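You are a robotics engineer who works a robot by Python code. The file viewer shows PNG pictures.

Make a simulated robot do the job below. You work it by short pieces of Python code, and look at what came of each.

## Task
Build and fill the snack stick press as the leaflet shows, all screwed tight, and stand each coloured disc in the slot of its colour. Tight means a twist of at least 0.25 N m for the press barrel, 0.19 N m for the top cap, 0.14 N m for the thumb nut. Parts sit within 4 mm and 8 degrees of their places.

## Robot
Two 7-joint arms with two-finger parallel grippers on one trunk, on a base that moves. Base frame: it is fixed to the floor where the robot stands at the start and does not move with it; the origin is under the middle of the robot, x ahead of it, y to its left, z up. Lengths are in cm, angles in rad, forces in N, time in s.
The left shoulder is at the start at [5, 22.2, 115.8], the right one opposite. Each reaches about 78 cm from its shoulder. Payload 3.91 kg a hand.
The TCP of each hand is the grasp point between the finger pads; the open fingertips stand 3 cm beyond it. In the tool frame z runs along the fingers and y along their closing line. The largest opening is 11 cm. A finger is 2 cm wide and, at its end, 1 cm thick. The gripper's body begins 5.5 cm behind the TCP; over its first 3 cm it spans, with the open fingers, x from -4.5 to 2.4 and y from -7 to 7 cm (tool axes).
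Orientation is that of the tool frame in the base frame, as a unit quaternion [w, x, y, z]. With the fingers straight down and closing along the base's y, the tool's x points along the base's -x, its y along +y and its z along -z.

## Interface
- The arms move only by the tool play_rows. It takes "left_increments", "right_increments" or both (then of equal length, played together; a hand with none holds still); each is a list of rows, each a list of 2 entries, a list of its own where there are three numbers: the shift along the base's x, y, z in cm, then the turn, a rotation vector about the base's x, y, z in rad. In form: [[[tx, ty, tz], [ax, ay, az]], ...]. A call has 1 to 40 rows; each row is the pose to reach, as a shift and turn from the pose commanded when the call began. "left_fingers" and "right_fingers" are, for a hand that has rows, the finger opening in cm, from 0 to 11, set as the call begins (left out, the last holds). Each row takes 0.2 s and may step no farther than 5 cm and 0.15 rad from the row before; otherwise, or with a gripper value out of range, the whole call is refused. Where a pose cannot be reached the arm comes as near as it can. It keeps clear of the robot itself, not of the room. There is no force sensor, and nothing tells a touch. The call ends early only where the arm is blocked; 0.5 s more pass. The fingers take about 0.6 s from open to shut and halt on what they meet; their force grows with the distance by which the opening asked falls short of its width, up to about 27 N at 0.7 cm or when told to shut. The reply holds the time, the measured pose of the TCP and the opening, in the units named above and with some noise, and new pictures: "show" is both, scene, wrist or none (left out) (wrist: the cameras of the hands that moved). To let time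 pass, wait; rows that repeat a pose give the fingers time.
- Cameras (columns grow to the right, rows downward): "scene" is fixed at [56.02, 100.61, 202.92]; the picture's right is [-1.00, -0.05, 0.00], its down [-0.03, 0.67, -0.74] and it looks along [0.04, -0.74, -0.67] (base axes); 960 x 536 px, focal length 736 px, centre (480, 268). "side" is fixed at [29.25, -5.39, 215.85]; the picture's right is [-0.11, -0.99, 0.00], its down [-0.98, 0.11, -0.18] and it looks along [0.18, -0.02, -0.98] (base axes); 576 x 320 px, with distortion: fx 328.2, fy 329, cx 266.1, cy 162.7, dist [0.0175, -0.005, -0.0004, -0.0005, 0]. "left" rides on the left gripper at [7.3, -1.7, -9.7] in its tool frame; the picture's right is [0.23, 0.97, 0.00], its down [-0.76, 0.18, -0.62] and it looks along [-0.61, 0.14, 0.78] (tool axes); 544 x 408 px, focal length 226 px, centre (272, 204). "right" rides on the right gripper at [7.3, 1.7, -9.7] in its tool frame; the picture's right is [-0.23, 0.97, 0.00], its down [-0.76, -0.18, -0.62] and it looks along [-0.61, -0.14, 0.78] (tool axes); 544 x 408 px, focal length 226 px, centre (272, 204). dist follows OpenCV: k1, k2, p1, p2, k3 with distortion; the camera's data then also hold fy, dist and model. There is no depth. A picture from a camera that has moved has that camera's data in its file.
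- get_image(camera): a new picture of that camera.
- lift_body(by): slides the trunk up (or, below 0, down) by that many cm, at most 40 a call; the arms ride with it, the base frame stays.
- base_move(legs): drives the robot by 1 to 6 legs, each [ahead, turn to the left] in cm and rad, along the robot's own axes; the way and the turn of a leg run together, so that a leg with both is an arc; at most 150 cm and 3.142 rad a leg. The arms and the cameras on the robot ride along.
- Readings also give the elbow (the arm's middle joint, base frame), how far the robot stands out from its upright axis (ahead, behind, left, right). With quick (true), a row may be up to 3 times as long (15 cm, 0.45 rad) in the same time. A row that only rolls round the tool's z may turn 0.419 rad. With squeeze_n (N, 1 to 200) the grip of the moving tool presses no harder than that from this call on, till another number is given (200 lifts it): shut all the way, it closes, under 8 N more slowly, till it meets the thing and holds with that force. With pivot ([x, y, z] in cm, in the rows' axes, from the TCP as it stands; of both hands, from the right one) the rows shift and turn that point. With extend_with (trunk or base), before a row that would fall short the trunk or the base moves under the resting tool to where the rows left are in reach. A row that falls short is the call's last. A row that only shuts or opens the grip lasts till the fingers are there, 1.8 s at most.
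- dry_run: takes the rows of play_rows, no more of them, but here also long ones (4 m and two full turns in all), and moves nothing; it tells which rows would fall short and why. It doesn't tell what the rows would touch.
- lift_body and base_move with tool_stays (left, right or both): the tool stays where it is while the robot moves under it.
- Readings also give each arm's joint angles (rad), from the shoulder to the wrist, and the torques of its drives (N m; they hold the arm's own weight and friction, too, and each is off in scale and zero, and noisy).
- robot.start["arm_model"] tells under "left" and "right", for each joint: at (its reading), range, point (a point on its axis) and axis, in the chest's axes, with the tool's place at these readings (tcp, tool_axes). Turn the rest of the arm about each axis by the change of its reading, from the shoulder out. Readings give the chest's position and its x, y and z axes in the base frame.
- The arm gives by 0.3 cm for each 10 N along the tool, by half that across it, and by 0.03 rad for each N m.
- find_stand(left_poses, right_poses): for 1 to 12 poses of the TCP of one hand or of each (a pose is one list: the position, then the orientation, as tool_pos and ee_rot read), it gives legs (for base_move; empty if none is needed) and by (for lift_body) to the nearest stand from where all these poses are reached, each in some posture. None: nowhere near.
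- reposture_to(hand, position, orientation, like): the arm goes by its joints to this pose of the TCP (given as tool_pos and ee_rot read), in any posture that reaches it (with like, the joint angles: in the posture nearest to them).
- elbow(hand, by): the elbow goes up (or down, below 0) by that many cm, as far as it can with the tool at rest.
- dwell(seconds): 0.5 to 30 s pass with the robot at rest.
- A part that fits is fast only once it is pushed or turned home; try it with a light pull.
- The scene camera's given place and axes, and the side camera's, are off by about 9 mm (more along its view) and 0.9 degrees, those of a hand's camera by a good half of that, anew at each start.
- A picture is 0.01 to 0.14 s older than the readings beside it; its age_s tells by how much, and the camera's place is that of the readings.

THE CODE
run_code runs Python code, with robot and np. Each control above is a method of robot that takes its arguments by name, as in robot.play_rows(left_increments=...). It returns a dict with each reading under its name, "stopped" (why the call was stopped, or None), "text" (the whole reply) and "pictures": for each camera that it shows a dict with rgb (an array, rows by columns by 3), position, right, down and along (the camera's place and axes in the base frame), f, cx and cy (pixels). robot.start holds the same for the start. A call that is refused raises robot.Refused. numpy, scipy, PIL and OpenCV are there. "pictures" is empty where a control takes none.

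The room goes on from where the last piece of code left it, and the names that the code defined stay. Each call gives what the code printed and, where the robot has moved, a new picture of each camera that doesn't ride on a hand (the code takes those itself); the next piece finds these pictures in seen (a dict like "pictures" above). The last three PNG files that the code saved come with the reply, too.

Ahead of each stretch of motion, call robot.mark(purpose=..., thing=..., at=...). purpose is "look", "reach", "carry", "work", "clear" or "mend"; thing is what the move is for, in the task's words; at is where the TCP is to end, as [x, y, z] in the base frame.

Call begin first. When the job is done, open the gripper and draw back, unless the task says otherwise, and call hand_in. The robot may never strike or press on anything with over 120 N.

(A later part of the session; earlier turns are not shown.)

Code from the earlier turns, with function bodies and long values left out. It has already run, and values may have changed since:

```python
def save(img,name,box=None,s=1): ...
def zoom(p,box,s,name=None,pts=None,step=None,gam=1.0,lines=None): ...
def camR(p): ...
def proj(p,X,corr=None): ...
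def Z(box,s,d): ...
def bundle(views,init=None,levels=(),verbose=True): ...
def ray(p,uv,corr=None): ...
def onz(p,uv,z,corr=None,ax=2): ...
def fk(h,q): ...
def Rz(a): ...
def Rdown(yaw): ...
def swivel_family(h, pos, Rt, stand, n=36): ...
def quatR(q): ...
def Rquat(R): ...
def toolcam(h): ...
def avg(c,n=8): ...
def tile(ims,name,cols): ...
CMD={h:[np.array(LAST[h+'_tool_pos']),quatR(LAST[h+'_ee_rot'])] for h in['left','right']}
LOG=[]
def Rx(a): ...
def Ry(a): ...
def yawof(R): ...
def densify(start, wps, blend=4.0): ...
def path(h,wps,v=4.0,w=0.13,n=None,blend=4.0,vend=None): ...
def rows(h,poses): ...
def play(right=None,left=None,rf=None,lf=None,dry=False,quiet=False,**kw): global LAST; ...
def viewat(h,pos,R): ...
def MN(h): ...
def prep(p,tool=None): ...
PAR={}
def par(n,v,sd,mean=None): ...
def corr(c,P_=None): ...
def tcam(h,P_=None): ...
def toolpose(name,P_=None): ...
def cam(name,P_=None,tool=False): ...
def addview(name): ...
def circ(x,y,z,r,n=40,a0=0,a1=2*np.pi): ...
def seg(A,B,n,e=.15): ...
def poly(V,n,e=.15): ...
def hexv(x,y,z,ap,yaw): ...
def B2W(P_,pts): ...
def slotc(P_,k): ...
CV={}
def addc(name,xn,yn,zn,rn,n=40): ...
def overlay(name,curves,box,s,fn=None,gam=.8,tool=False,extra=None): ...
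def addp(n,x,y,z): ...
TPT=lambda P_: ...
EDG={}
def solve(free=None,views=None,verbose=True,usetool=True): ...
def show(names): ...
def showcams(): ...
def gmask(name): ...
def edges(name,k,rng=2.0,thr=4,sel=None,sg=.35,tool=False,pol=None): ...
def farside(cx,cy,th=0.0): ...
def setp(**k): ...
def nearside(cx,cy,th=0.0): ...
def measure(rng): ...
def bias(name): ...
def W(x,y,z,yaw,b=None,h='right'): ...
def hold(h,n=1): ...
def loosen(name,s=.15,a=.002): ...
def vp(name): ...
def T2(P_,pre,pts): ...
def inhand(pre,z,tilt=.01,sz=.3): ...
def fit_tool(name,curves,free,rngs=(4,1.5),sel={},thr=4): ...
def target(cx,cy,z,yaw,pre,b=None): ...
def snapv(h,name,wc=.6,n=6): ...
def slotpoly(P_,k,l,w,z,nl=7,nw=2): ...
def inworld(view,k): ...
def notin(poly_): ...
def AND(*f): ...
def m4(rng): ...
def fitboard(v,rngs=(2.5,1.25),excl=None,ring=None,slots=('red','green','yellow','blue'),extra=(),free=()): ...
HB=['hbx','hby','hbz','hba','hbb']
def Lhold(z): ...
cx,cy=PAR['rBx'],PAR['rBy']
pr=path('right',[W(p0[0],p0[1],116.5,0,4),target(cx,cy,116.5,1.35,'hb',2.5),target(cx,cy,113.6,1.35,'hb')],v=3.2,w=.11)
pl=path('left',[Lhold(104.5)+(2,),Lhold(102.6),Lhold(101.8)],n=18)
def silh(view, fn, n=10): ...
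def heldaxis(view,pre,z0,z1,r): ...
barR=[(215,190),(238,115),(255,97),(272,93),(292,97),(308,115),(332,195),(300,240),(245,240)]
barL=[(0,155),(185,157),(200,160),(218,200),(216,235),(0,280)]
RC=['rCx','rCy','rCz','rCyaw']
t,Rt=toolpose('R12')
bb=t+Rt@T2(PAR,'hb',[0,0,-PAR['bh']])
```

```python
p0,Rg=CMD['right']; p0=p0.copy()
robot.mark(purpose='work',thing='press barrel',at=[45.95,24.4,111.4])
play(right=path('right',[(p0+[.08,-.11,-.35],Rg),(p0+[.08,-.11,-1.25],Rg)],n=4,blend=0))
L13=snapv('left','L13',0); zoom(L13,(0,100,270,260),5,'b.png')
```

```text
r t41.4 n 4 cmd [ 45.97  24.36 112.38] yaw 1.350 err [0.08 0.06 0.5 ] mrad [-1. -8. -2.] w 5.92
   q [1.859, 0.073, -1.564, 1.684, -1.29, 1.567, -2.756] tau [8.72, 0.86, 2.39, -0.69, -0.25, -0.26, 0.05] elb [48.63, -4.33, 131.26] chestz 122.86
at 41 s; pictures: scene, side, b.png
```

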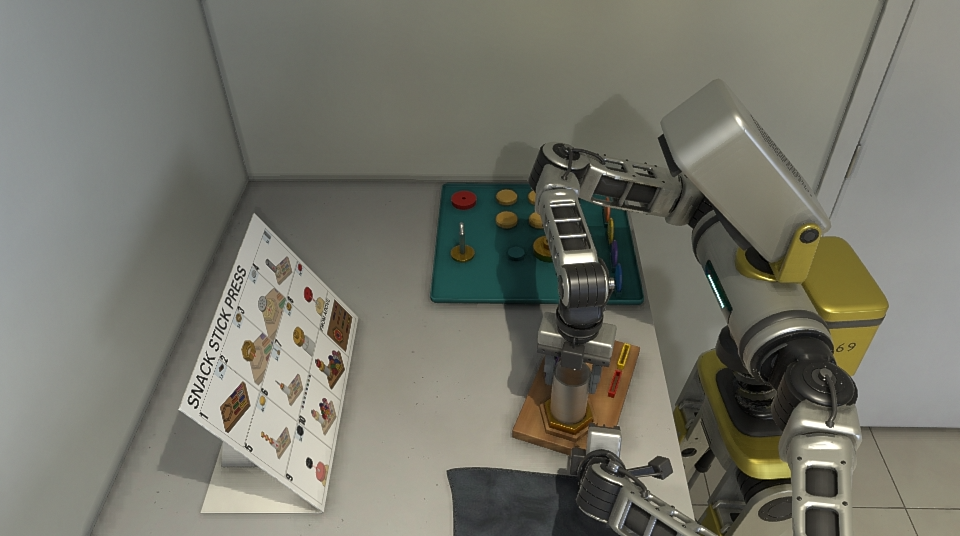

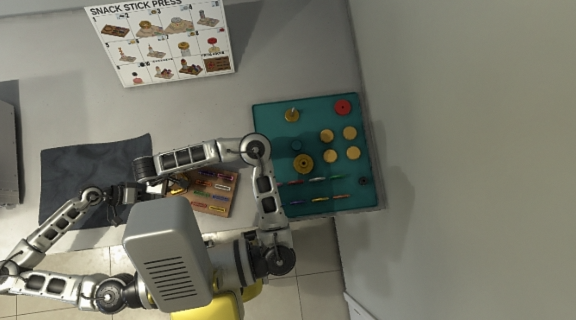

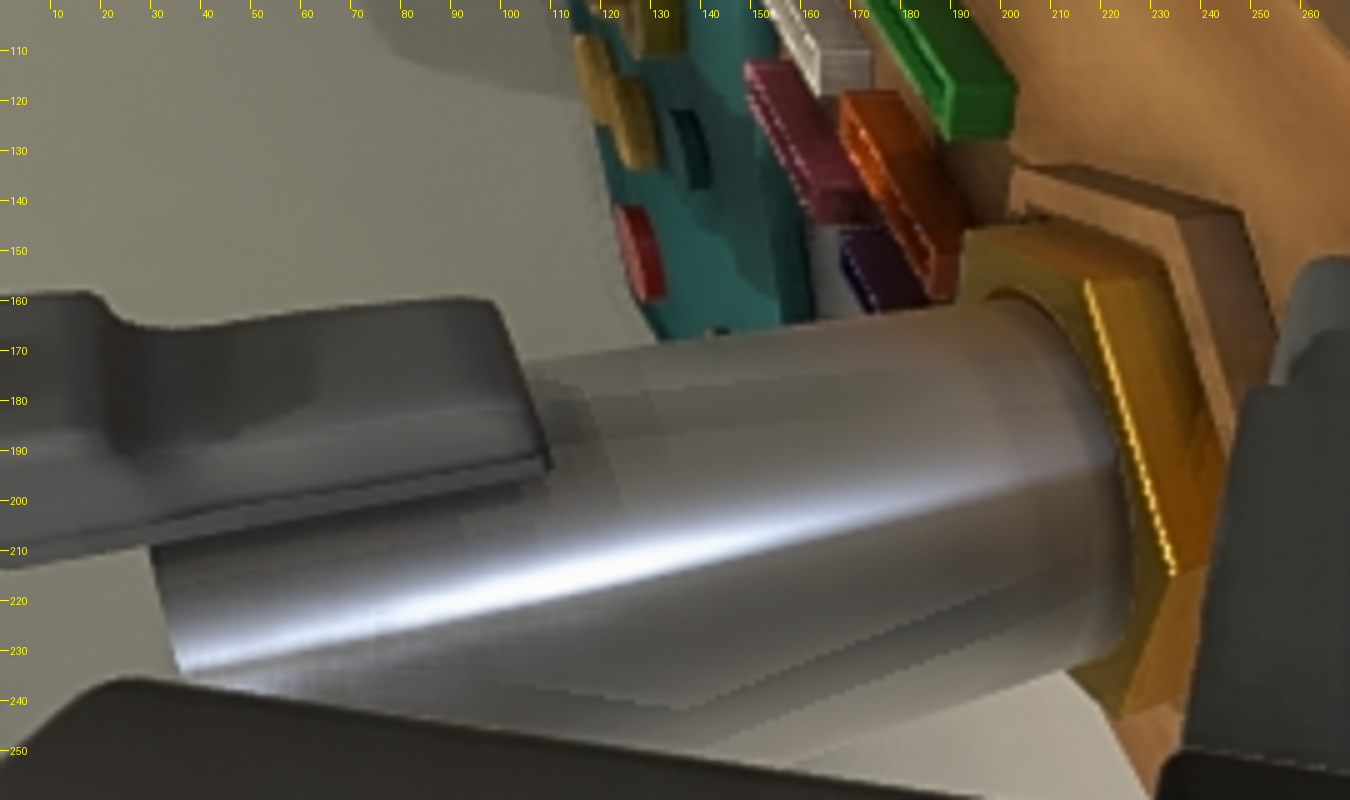

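```python
R13=snapv('right','R13',0); loosen('R13',.1,.003); loosen('L13',.1,.003)
CV['hbarbot13']=inworld('R13','hbarbot'); CV['hbar13']=inworld('R13','hbar'); CV['hbarsil13']=silh('L13',heldaxis('R13','hb',-4,-9.3,'barrelr'))
fit_tool('R13',['hbar','hbarin'],['hbx','hby','hbz'],rngs=(1.5,),thr=3)
barL=[(0,155),(185,157),(200,158),(220,185),(226,215),(216,236),(0,280)]
fitboard('R13',excl=barR,slots=('red','green','orange','purple'))
fitboard('L13',excl=barL,slots=('red','green','yellow','blue'))
for rng in(2,1.25):
    edges('R13','ringC',rng=rng,sel=lambda i,X_,c: 16<=i<48 and notin(barR)(i,X_,c),thr=4)
    edges('L13','ringC',rng=rng,sel=lambda i,X_,c: (i<12 or 24<=i<36) and notin(barL)(i,X_,c),thr=3)
    edges('R13','hbar13',rng=rng,sel=lambda i,X_,c: i<8 or i>32); edges('L13','hbarsil13',rng=rng,thr=6)
    solve(free=vp('R13')+vp('L13')+HB+RC,views=['R13','L13'])
show(HB+['bh']+RC); print(bias('R13'),bias('L13'))
t,Rt=toolpose('R13'); bb=t+Rt@T2(PAR,'hb',[0,0,-PAR['bh']]); print('barrel bottom',bb,'top',t+Rt@T2(PAR,'hb',[0,0,0]))
tile([overlay('R13',[],(220,70,330,150),8,gam=.8),overlay('R13',['hbarbot13','ringCin'],(220,70,330,150),8,gam=.8)],'a.png',1)
tile([overlay('L13',[],(170,140,250,250),9),overlay('L13',['hbarbot13','ringCin'],(170,140,250,250),9)],'b.png',2)
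```

```text
n 57 rms 0.58
hbx=0.005±0.008, hby=0.013±0.005, hbz=-0.221±0.011
R13/so_green:0.3 R13/so_orange:0.3 R13/si_orange:1.8 R13/so_purple:0.3 R13/si_purple:0.8 R13/board:0.9 R13/so_red:0.4 R13/si_red:0.4 R13/si_green:0.6
L13/board:1.1 L13/so_red:1.1 L13/so_green:0.9 L13/so_yellow:1.6 L13/so_blue:1.0
L13/board:1.2 L13/so_red:1.1 L13/so_green:0.9 L13/so_yellow:1.6 L13/so_blue:1.0 L13/ringC:0.8 L13/hbarsil13:1.9 R13/so_green:0.3 R13/so_orange:0.3 R13/si_orange:1.8 R13/so_purple:0.3 R13/si_purple:0.9 R13/board:0.8 R13/so_red:0.3 R13/si_red:0.6 R13/si_green:0.6 R13/ringC:2.3 R13/hbar13:0.3
L13/board:1.2 L13/so_red:1.1 L13/so_green:0.9 L13/so_yellow:1.6 L13/so_blue:1.0 L13/ringC:1.3 L13/hbarsil13:0.8 R13/so_green:0.3 R13/so_orange:0.3 R13/si_orange:1.8 R13/so_purple:0.3 R13/si_purple:0.9 R13/board:0.8 R13/so_red:0.4 R13/si_red:0.5 R13/si_green:0.6 R13/ringC:2.5 R13/hbar13:0.4
hbx=-0.065±0.052, hby=0.019±0.018, hbz=-0.163±0.034, hba=-0.003±0.006, hbb=-0.006±0.007, bh=9.579±0.038, rCx=45.972±0.012, rCy=24.414±0.013, rCz=103.550±0.025, rCyaw=-0.322±0.006
(array([-0.01, -0.02,  0.55]), array([ 0.  , -0.01, -0.  ])) (array([0.16, 0.02, 0.39]), array([-0.  , -0.  , -0.01]))
barrel bottom [ 46.03  24.48 103.52] top [ 45.96  24.41 113.09]
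at 41 s; pictures: a.png, b.png
```

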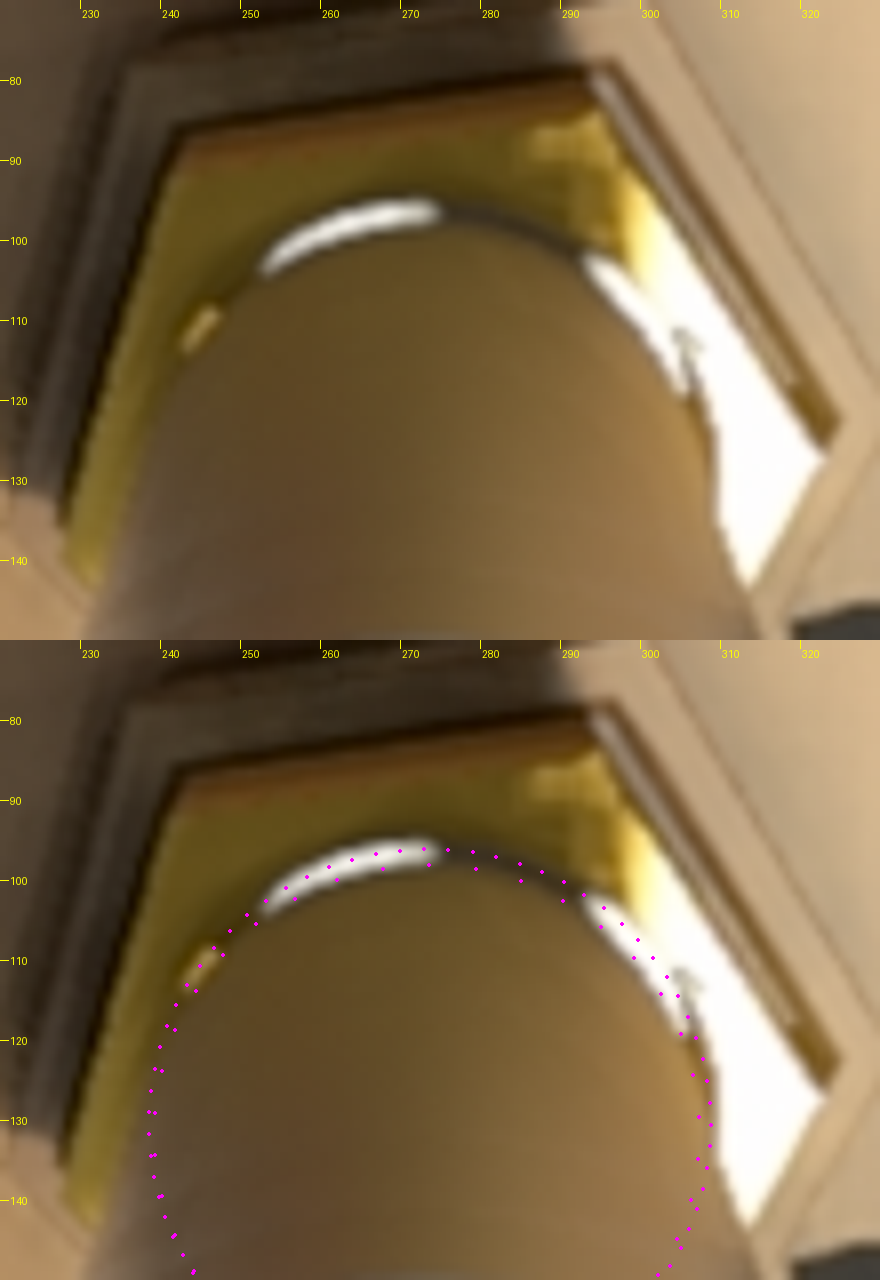

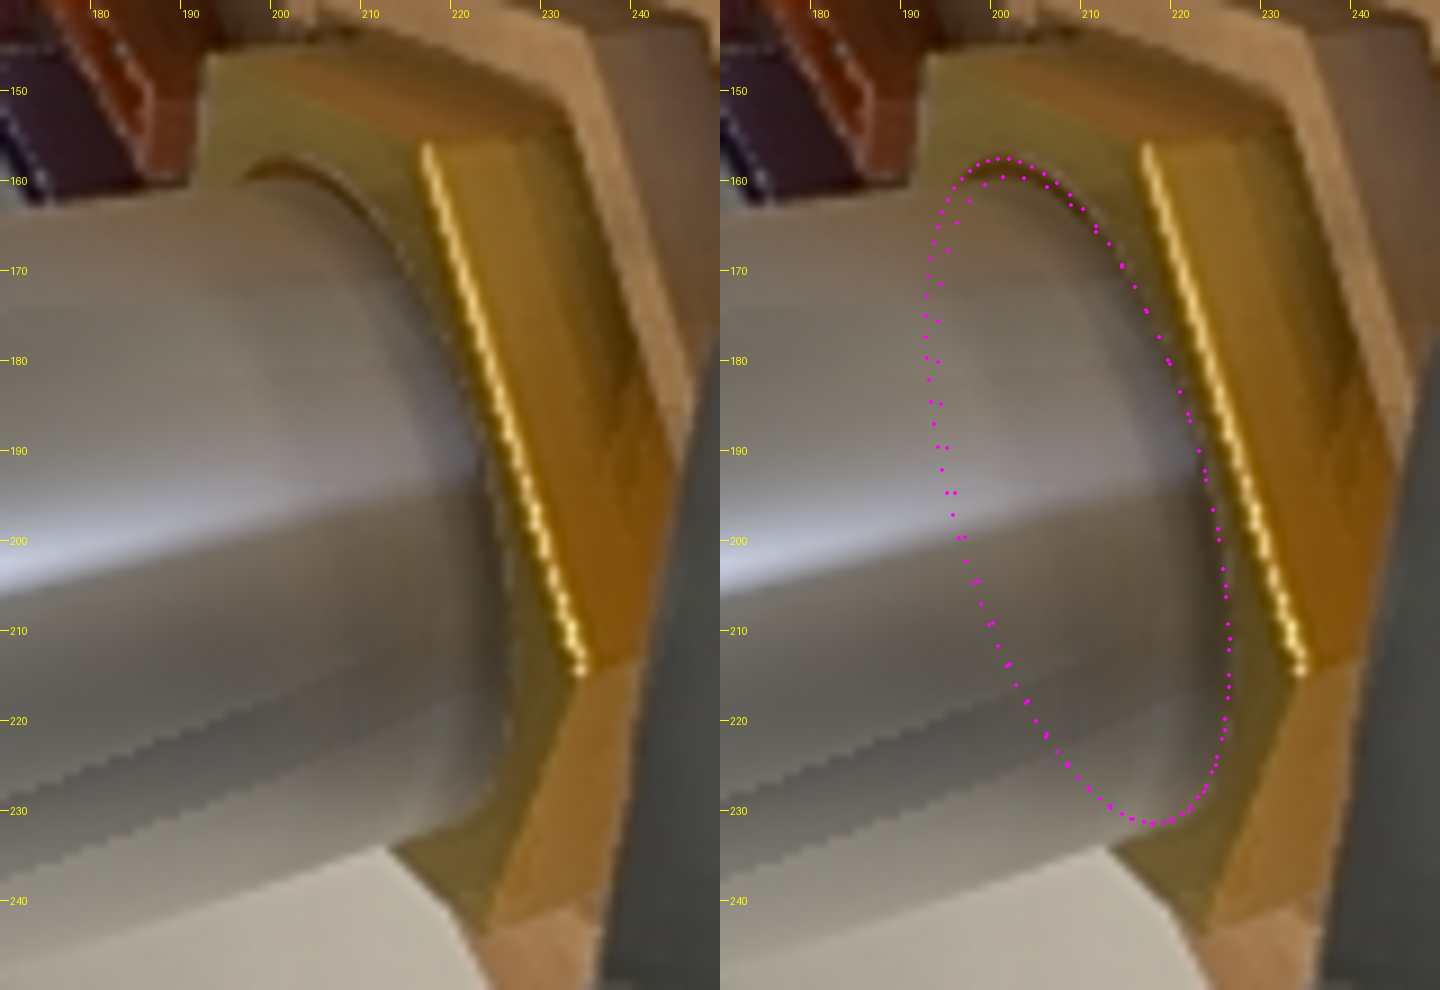

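```python
p0,Rg=CMD['right']; p0=p0.copy()
robot.mark(purpose='mend',thing='press barrel',at=[45.87,24.42,112.4])
play(right=[(p0+[0,0,.5],Rg),(p0+[-.11,0,.55],Rg),(p0+[-.11,0,.35],Rg),(p0+[-.11,0,.1],Rg)])
L14=snapv('left','L14',0); R14=snapv('right','R14',0)
tile([zoom(L14,(170,140,250,250),8),zoom(R14,(220,70,330,150),8,gam=.8)],'b.png',2)
```

```text
r t42.8 n 4 cmd [ 45.86  24.36 112.48] yaw 1.350 err [ 0.01 -0.12 -0.01] mrad [ 3.  2. -0.] w 5.92
   q [1.85, 0.079, -1.566, 1.689, -1.29, 1.562, -2.756] tau [11.83, 2.05, 6.04, -1.85, -0.12, 0.03, -0.04] elb [48.87, -4.48, 131.02] chestz 122.86
at 43 s; pictures: scene, side, b.png
```

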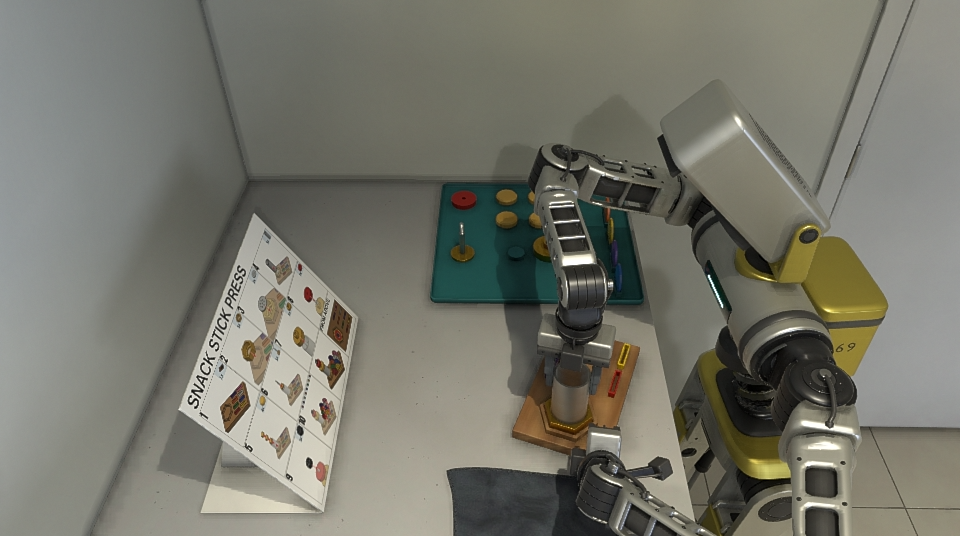

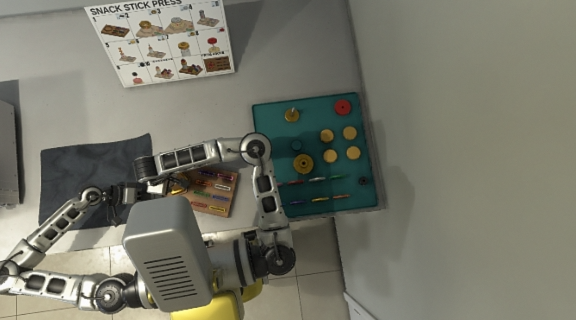

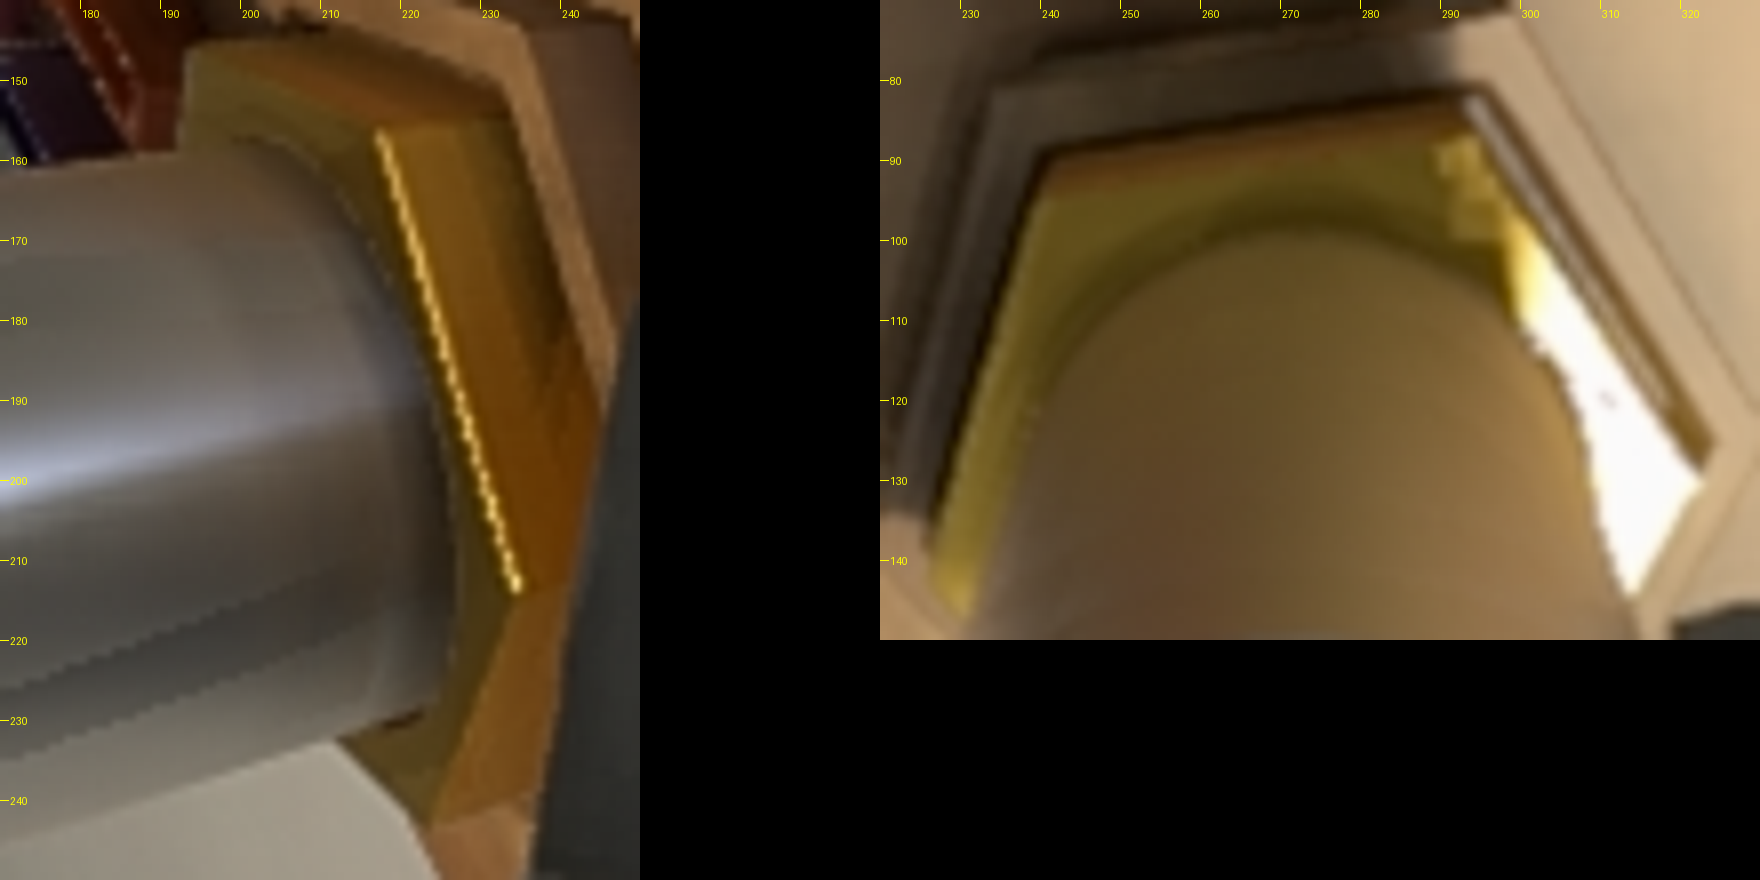

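```python
p0,Rg=CMD['right']; p0=p0.copy()
robot.mark(purpose='work',thing='press barrel',at=[45.89,24.42,111.4])
play(right=[(p0+[.02,.04,-.35],Rg),(p0+[.02,.04,-.7],Rg)])
```

```text
r t43.4 n 2 cmd [ 45.88  24.4  111.78] yaw 1.350 err [ 0.14 -0.06  0.38] mrad [-3. -3. -2.] w 5.92
   q [1.843, 0.075, -1.573, 1.691, -1.299, 1.557, -2.751] tau [9.39, 0.61, 4.0, -0.98, 0.01, -0.11, -0.05] elb [48.66, -4.1, 130.92] chestz 122.88
at 43 s; pictures: scene, side
```

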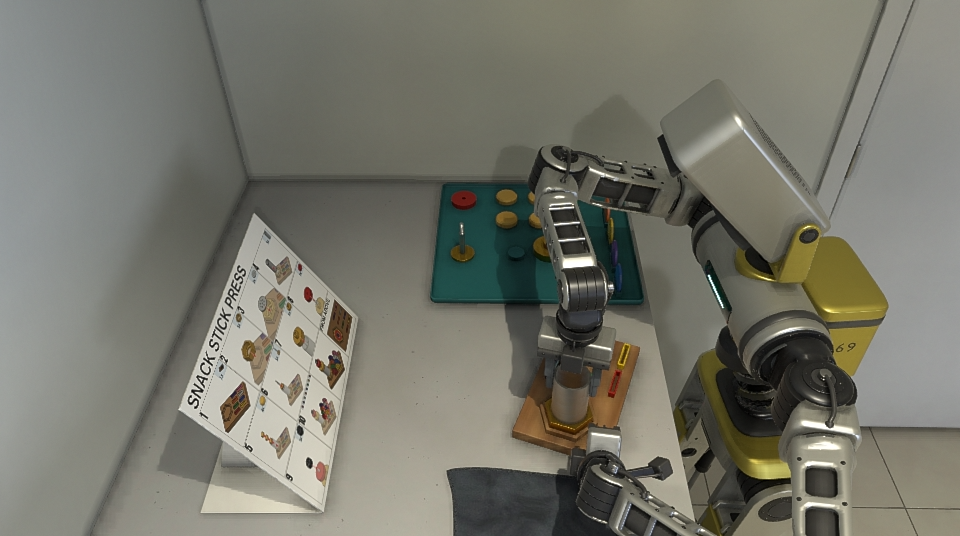

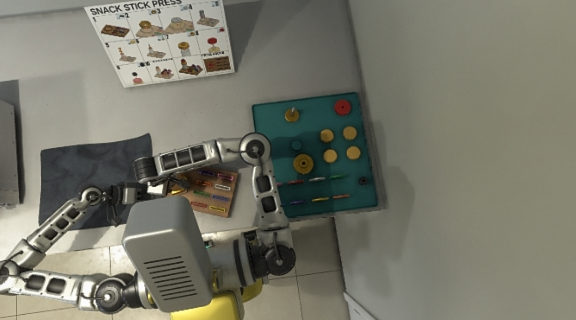

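```python
def turn(ang,dz=0,step=.33,h='right',**kw):
    p0,Rg=CMD[h]; p0=p0.copy(); n=max(1,int(np.ceil(abs(ang)/step)))
    ps=[(p0+[0,0,dz*(i+1)/n],Rz(-ang*(i+1)/n)@Rg) for i in range(n)]
    return play(**{h:ps},**kw)
r=turn(2.4,-.1)
L15=snapv('left','L15',0); zoom(L15,(0,60,330,270),4,'b.png'); print(r['text'])
```

```text
r t45.4 n 8 cmd [ 45.88  24.4  111.68] yaw -1.050 err [0.01 0.03 0.34] mrad [1. 2. 3.] w 5.92
   q [2.089, 0.044, -1.813, 1.688, -1.063, 1.321, -0.459] tau [10.27, 2.37, 2.66, -1.88, -0.31, 0.23, 0.03] elb [46.41, -3.61, 137.09] chestz 122.83
time_s: 45.4
left_tool_pos: [41.38, 32.5, 103.94]
left_ee_rot: [-0.021, 0.048, 0.895, -0.442]
left_gripper_width: 0.01
left_joint angles: [1.573, 1.283, -1.843, 2.164, -0.817, 0.904, -2.897]
left_joint torques: [4.83, -0.11, 3.19, 1.24, -0.44, 0.28, -0.06]
left_elbow: [21.49, 65.41, 122.02]
right_tool_pos: [45.89, 24.43, 112.02]
right_ee_rot: [-0.001, 0.5, 0.866, 0.0]
right_gripper_width: 5.92
right_joint angles: [2.089, 0.044, -1.813, 1.688, -1.063, 1.321, -0.459]
right_joint torques: [10.27, 2.37, 2.66, -1.88, -0.31, 0.23, 0.03]
right_elbow: [46.41, -3.61, 137.09]
right joints allow a turn about the tool's z of: [3.491, -2.618]
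trunk travel left (down, up): [-47.0, 1.2]
robot x, y, heading: [12.47, 13.81, 0.126]
stands out: [40.5, 29.3, 56.7, 29.3]
chest position: [12.53, 13.8, 122.83]
chest axes: [[0.9924, 0.1228, 0.0009], [-0.1228, 0.9924, -0.0002], [-0.001, 0.0001, 1.0]]
at 45 s; pictures: scene, side, b.png
```

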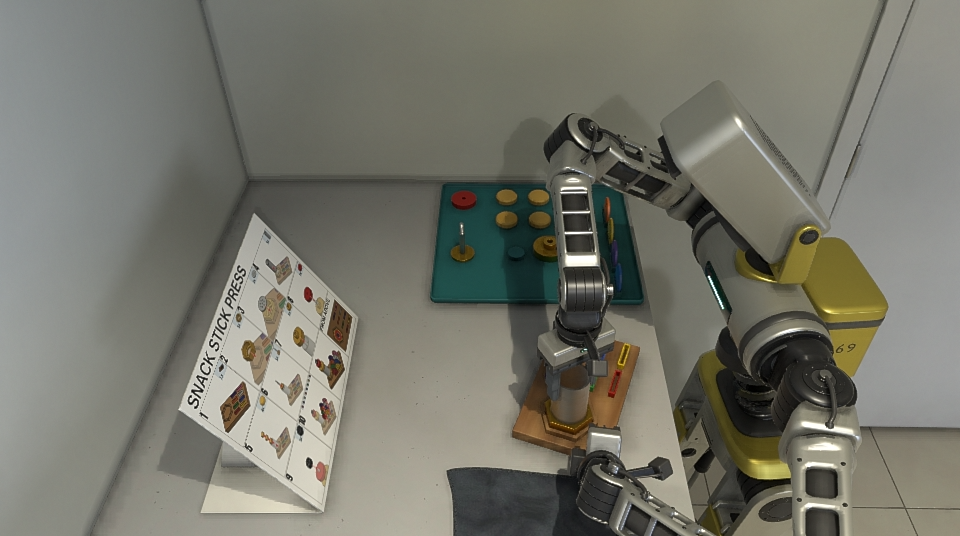

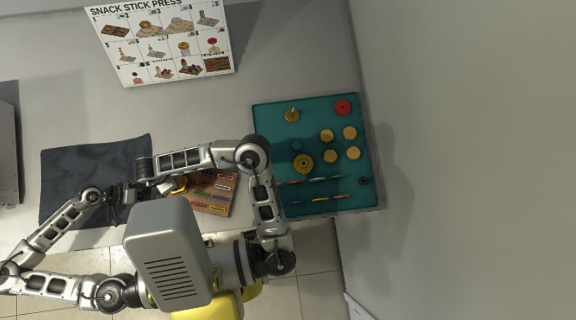

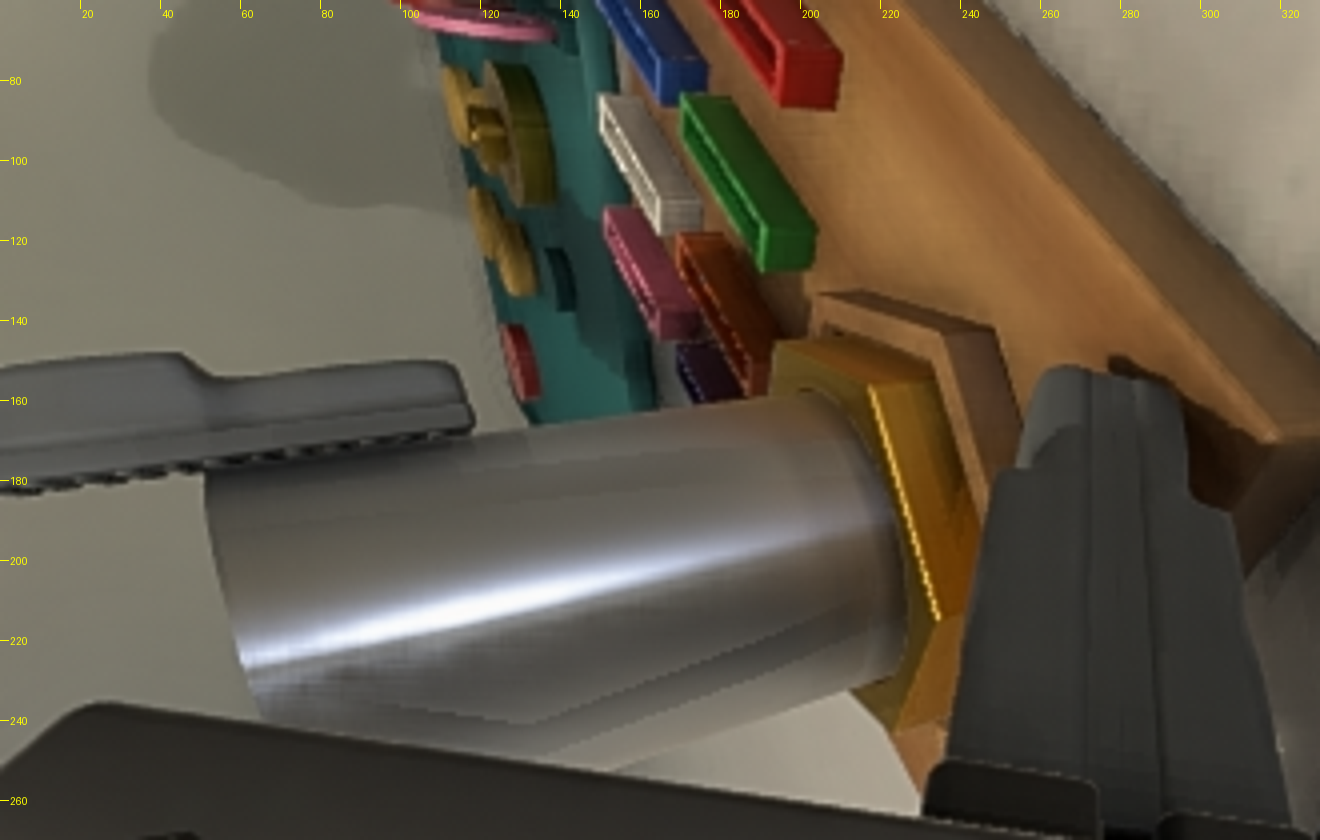

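```python
r=turn(2.2,-.08,squeeze_n=13)
if abs(r['right_joint torques'][6])<.15:
    r=turn(1.15,-.06)
print(r["right joints allow a turn about the tool's z of"])
L16=snapv('left','L16',0); zoom(L16,(0,60,330,270),4,'b.png')
```

```text
r t47.1 n 7 cmd [ 45.88  24.4  111.6 ] yaw 3.033 err [ 0.18 -0.02  0.4 ] mrad [ 2. -4.  4.] w 5.94
   q [2.403, -0.091, -2.131, 1.693, -0.667, 1.044, 1.496] tau [8.53, 3.36, 1.94, -2.28, -0.04, 0.15, 0.05] elb [40.4, -0.85, 144.0] chestz 122.88
r t48.2 n 4 cmd [ 45.88  24.4  111.54] yaw 1.883 err [ 0.15 -0.05  0.41] mrad [1. 2. 1.] w 5.94
   q [2.534, -0.185, -2.26, 1.691, -0.431, 0.96, 2.482] tau [7.99, 4.02, 1.5, -2.74, 0.03, -0.21, 0.04] elb [36.77, 1.52, 145.71] chestz 122.87
[0.524, -5.934]
at 48 s; pictures: scene, side, b.png
```

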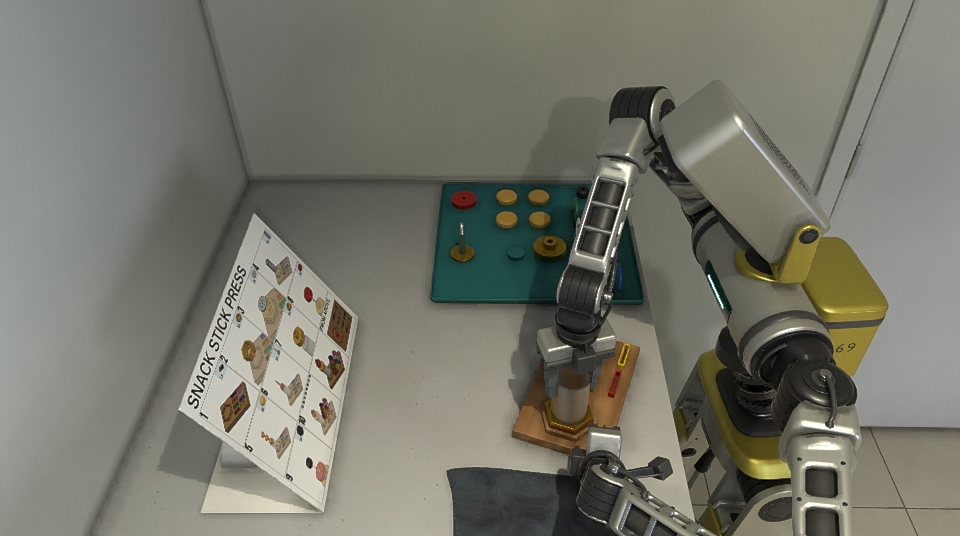

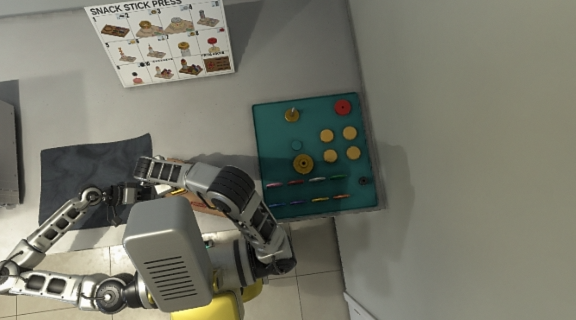

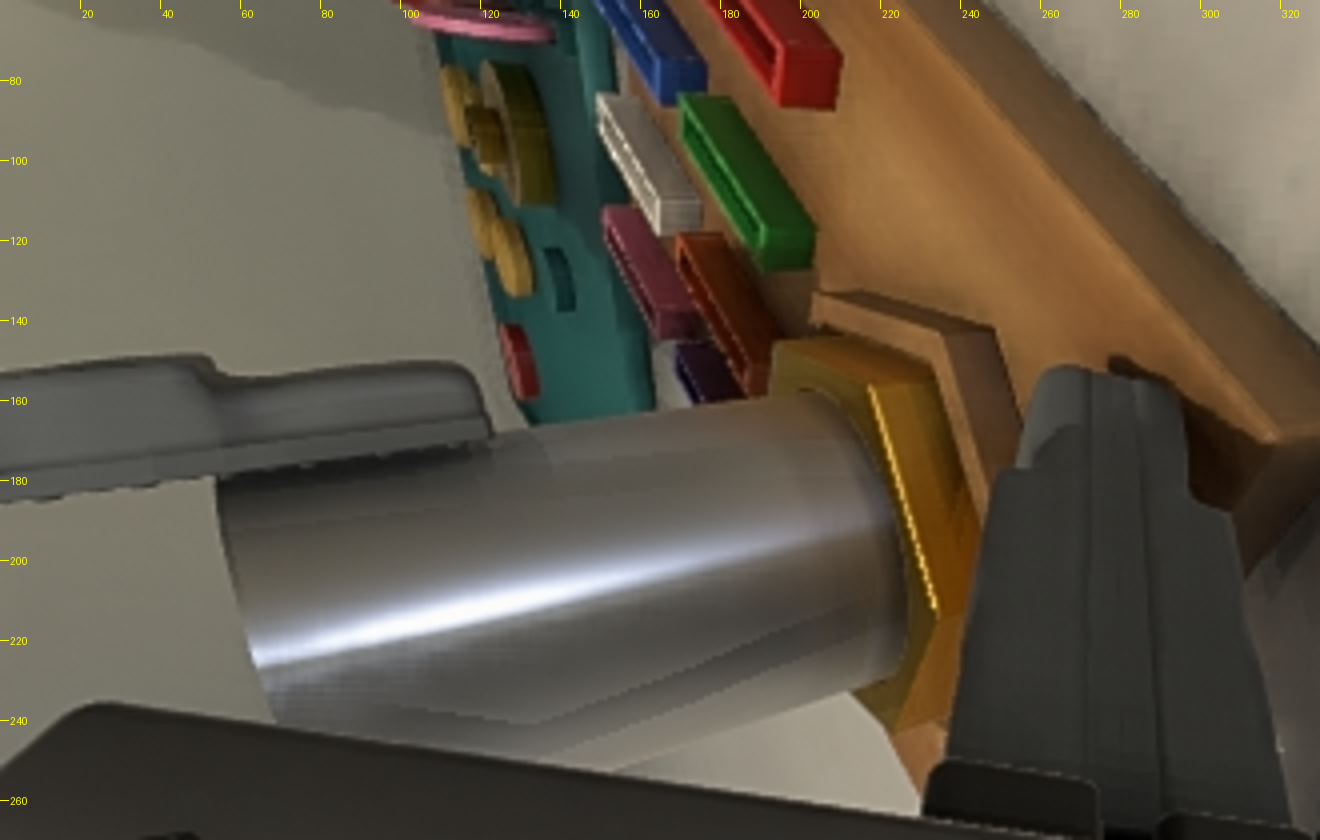

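```python
par('tBx',45.9,.1); par('tBy',24.46,.1); par('tBz',112.2,.5)
CV['barB']=lambda P_: circ(P_['tBx'],P_['tBy'],P_['tBz'],P_['barrelr'],80)
CV['barBin']=lambda P_: circ(P_['tBx'],P_['tBy'],P_['tBz'],P_['barrelri'],80)
def bartop(v,z0,rng=3):
    PAR['tBz']=z0; loosen(v,.1,.003); fitboard(v,excl=barL,slots=('red','green','yellow','blue'),rngs=(2.5,1.25))
    for rg in(rng,1.25):
        edges(v,'barB',rng=rg,sel=AND(nearside('tBx','tBy',.3),lambda i,X_,c: 190<proj(c,X_)[1]<232),thr=8); solve(free=['tBz'],views=[v],verbose=False)
    EDG[v].pop('barB'); print(v,'top',round(PAR['tBz'],3))
bartop('L15',112.3); bartop('L16',112.15)
robot.mark(purpose='work',thing='press barrel',at=[45.9,24.42,111.8])
play(right=hold('right'),rf=7.2,quiet=True)
p0,Rg=CMD['right']
r=turn(-5.6,+.3,step=.41)
print(r["right joints allow a turn about the tool's z of"])
L17=snapv('left','L17',0); R17=snapv('right','R17'); bartop('L17',112.15)
overlay('R17',['barB','barBin','ringB'],(170,60,380,260),5,'a.png')
```

```text
L15/board:1.0 L15/so_red:1.1 L15/so_green:0.7 L15/so_yellow:1.0 L15/so_blue:1.1
L15 top 112.193
L16/board:1.2 L16/so_red:0.6 L16/so_green:0.2 L16/so_yellow:1.6 L16/so_blue:1.2
L16 top 112.136
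r t52.1 n 14 cmd [ 45.88  24.4  111.84] yaw 1.200 err [ 0.12  0.1  -0.1 ] mrad [ 3. -1.  3.] w 7.21
   q [1.824, 0.077, -1.557, 1.695, -1.318, 1.571, -2.602] tau [11.46, 1.82, 5.77, -1.56, -0.14, -0.02, -0.03] elb [48.83, -4.57, 129.91] chestz 122.86
[6.109, -0.349]
L17/board:1.1 L17/so_red:1.1 L17/so_green:0.7 L17/so_yellow:1.2 L17/so_blue:0.9
L17 top 112.096
at 52 s; pictures: scene, side, a.png
```

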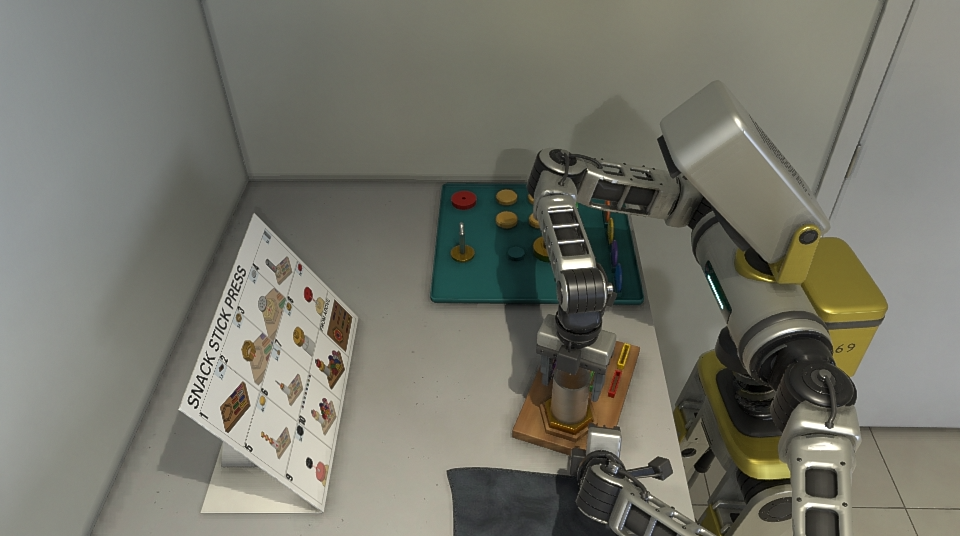

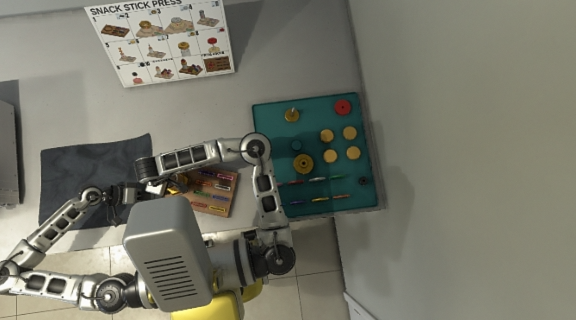

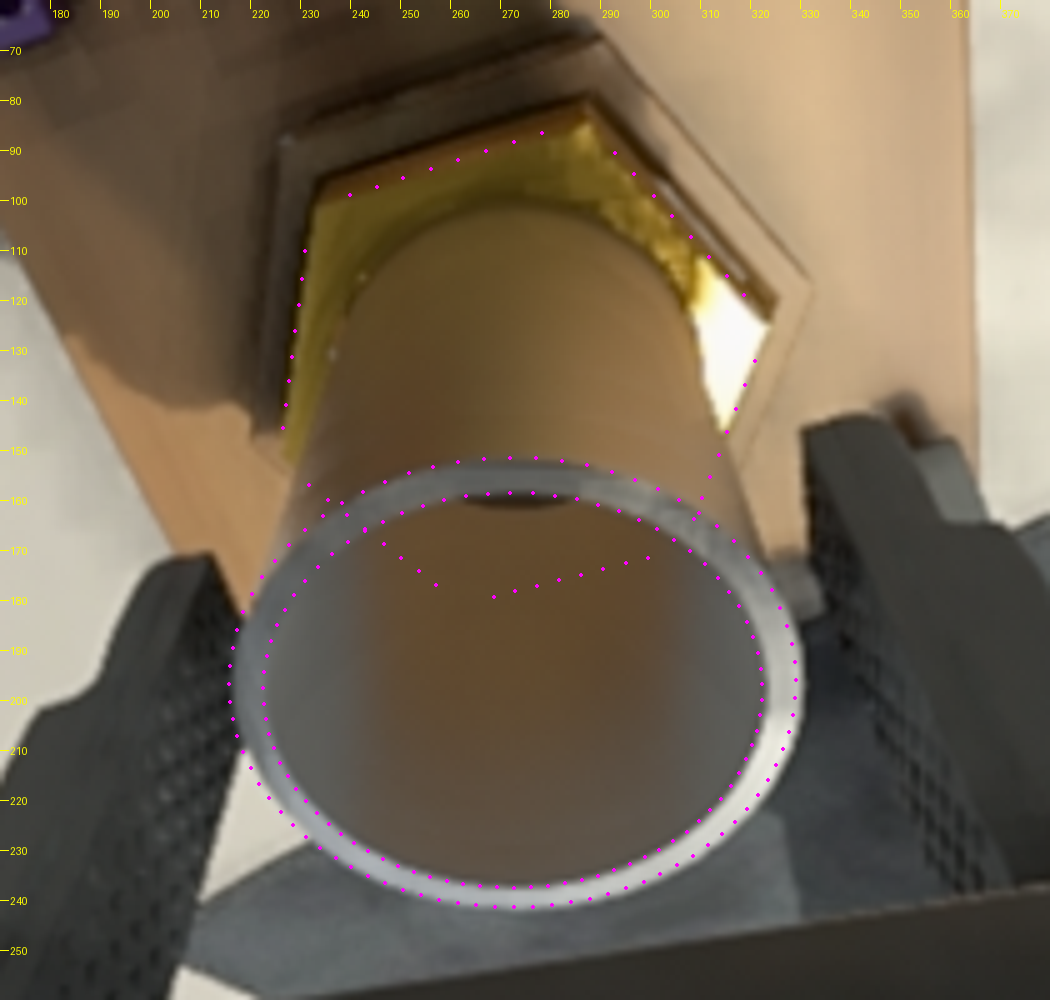

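```python
play(right=hold('right'),rf=0,squeeze_n=13)
for a,dz in[(2.0,-.25),(2.0,-.06),(1.95,-.06)]:
    r=turn(a,dz,step=.4)
    if abs(r['right_joint torques'][6])>.15 or LOG[-1][4][2]>.008: break
print(r["right joints allow a turn about the tool's z of"])
L18=snapv('left','L18',0); bartop('L18',112.0); zoom(L18,(0,60,330,270),4,'b.png')
```

```text
r t53.2 n 1 cmd [ 45.88  24.4  111.84] yaw 1.200 err [ 0.08  0.08 -0.07] mrad [ 4.  1. -2.] w 5.9
   q [1.826, 0.079, -1.557, 1.696, -1.316, 1.569, -2.595] tau [11.68, 2.14, 5.92, -1.71, -0.31, 0.08, -0.01] elb [48.86, -4.17, 130.3] chestz 122.86
r t54.6 n 5 cmd [ 45.88  24.4  111.59] yaw -0.800 err [-0.01  0.11  0.19] mrad [ 5.  2. -4.] w 5.9
   q [1.984, 0.065, -1.721, 1.693, -1.169, 1.405, -0.653] tau [10.89, 3.32, 3.37, -2.12, -0.31, 0.25, 0.07] elb [47.51, -4.3, 134.6] chestz 122.88
r t56.1 n 5 cmd [ 45.88  24.4  111.53] yaw -2.800 err [ 0.11 -0.04  0.11] mrad [ 1. -4. -6.] w 5.9
   q [2.244, -0.01, -1.977, 1.693, -0.89, 1.168, 1.204] tau [9.91, 2.88, 2.73, -2.28, -0.03, 0.37, 0.06] elb [43.66, -2.74, 140.68] chestz 122.9
r t57.4 n 5 cmd [ 45.88  24.4  111.47] yaw 1.533 err [ 0.04 -0.09  0.23] mrad [ 6. -0. -5.] w 5.9
   q [2.56, -0.208, -2.29, 1.7, -0.379, 0.934, 2.796] tau [8.83, 5.05, 0.95, -3.51, -0.34, -0.1, 0.09] elb [36.28, 1.86, 146.42] chestz 122.93
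[0.175, -6.283]
L18/board:1.2 L18/so_red:1.1 L18/so_green:0.5 L18/so_yellow:1.1 L18/so_blue:1.0
L18 top 111.931
at 57 s; pictures: scene, side, b.png
```

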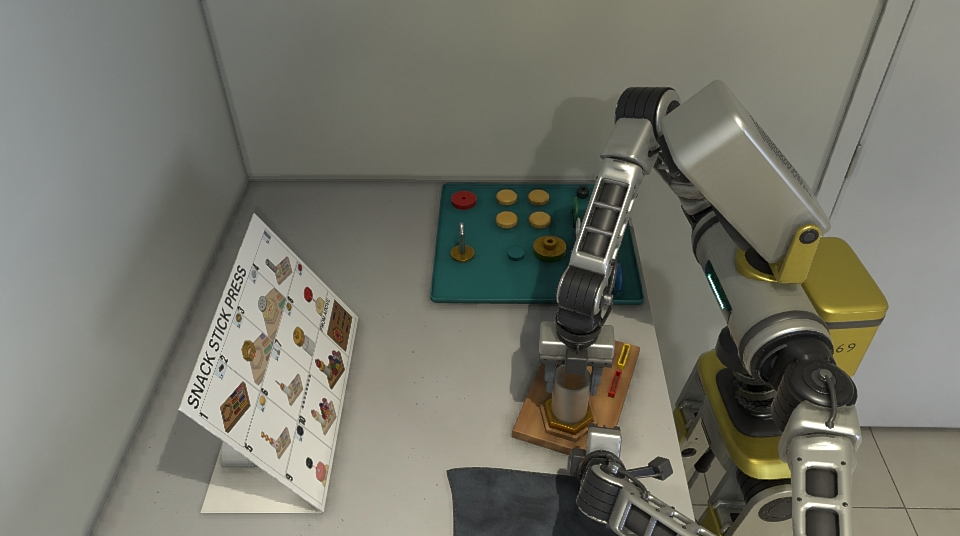

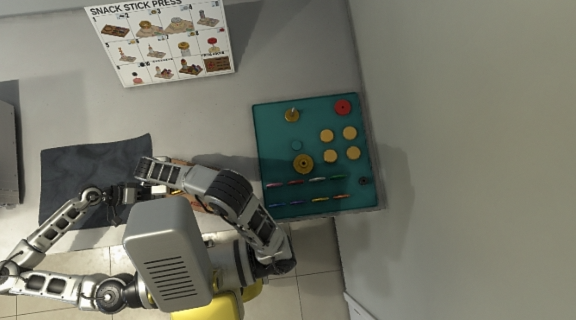

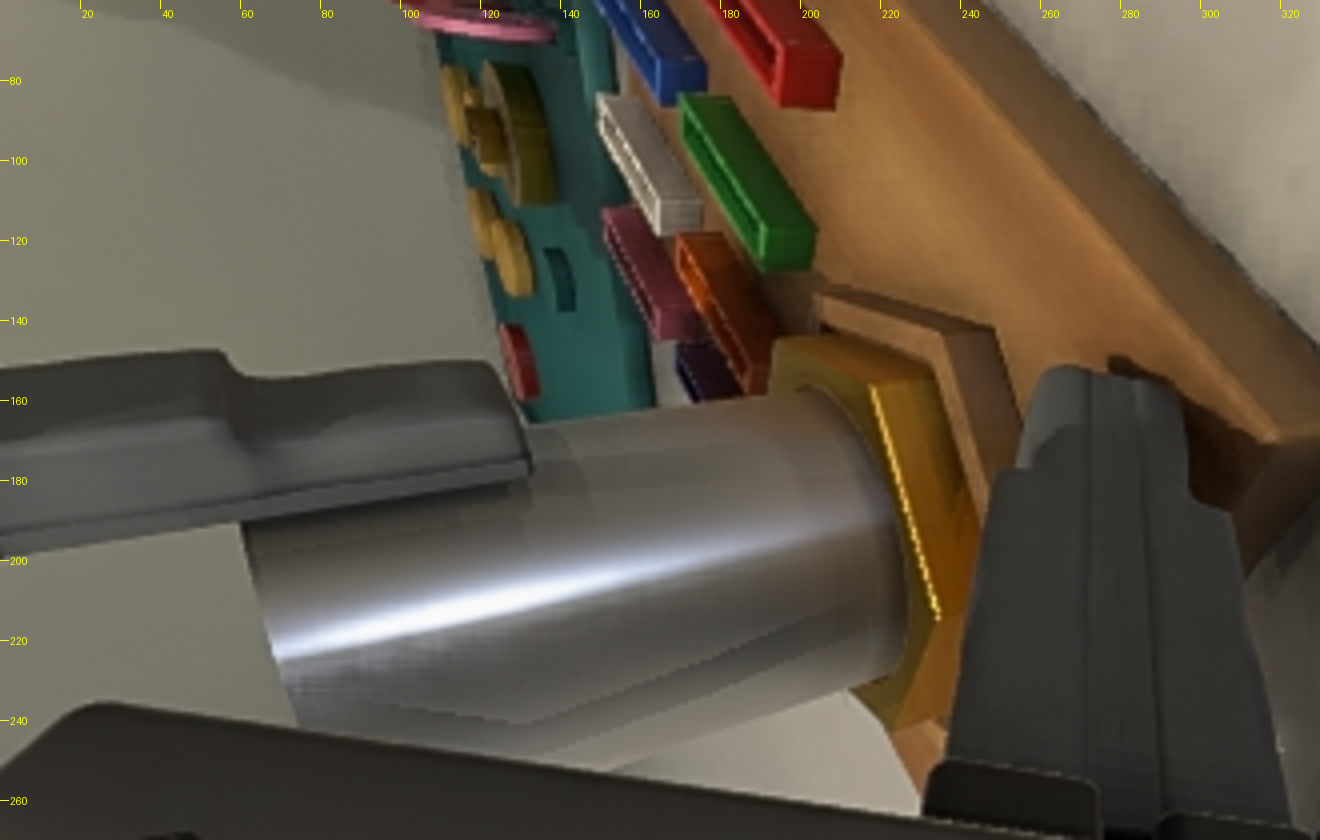

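```python
def rewind(ang,w,dz):
    p0,Rg=CMD['right']; p0=p0.copy(); n=int(np.ceil(ang/.41))
    ps=[(p0,Rg)]+[(p0+[0,0,dz*(i+1)/n],Rz(ang*(i+1)/n)@Rg) for i in range(n)]
    play(right=hold('right'),rf=w,quiet=True); return play(right=ps[1:])
r=rewind(6.1,7.2,.15)
play(right=hold('right'),rf=0,squeeze_n=13,quiet=True)
tot=0
for a,dz in[(1.2,-.2),(1.6,-.05),(1.6,-.05),(1.7,-.05)]:
    r=turn(a,dz,step=.41); tot+=a
    if abs(r['right_joint torques'][6])>.17 or LOG[-1][4][2]>.008: break
print(tot,r["right joints allow a turn about the tool's z of"])
L19=snapv('left','L19',0); bartop('L19',111.8); zoom(L19,(0,60,330,270),4,'b.png')
```

```text
r t61.5 n 15 cmd [ 45.88  24.4  111.62] yaw 1.350 err [ 0.05  0.01 -0.01] mrad [0. 3. 3.] w 7.19
   q [1.792, 0.073, -1.538, 1.695, -1.344, 1.592, -2.744] tau [12.48, 0.8, 5.52, -1.06, -0.12, 0.02, 0.02] elb [49.23, -4.1, 129.5] chestz 122.9
r t63.5 n 3 cmd [ 45.88  24.4  111.42] yaw 0.150 err [0.02 0.04 0.19] mrad [ 4. -6. -8.] w 5.89
   q [1.899, 0.073, -1.637, 1.7, -1.255, 1.485, -1.559] tau [10.77, 2.48, 3.86, -0.88, -0.13, 0.34, 0.05] elb [48.41, -4.54, 132.44] chestz 122.74
r t64.7 n 4 cmd [ 45.88  24.4  111.37] yaw -1.450 err [0.01 0.08 0.16] mrad [3. 3. 1.] w 5.89
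   q [2.053, 0.049, -1.792, 1.693, -1.101, 1.337, -0.037] tau [11.11, 2.9, 3.61, -2.1, -0.47, 0.46, 0.02] elb [46.64, -3.93, 136.37] chestz 122.72
r t66.0 n 4 cmd [ 45.88  24.4  111.32] yaw -3.050 err [0.22 0.1  0.25] mrad [ 2. -4. -6.] w 5.89
   q [2.265, -0.023, -2.0, 1.695, -0.864, 1.145, 1.44] tau [9.93, 3.95, 2.55, -2.27, -0.19, 0.44, 0.1] elb [43.12, -2.38, 141.01] chestz 122.77
r t67.4 n 5 cmd [ 45.88  24.4  111.27] yaw 1.533 err [ 0.05 -0.12  0.27] mrad [4. 4. 1.] w 5.88
   q [2.538, -0.197, -2.274, 1.696, -0.414, 0.939, 2.819] tau [8.82, 5.04, 0.18, -3.79, -0.55, 0.24, 0.06] elb [37.0, 1.63, 145.72] chestz 122.95
6.1000000000000005 [0.175, -6.283]
L19/board:1.3 L19/so_red:1.3 L19/so_green:1.0 L19/so_yellow:0.9 L19/so_blue:1.0
L19 top 111.728
at 67 s; pictures: scene, side, b.png
```

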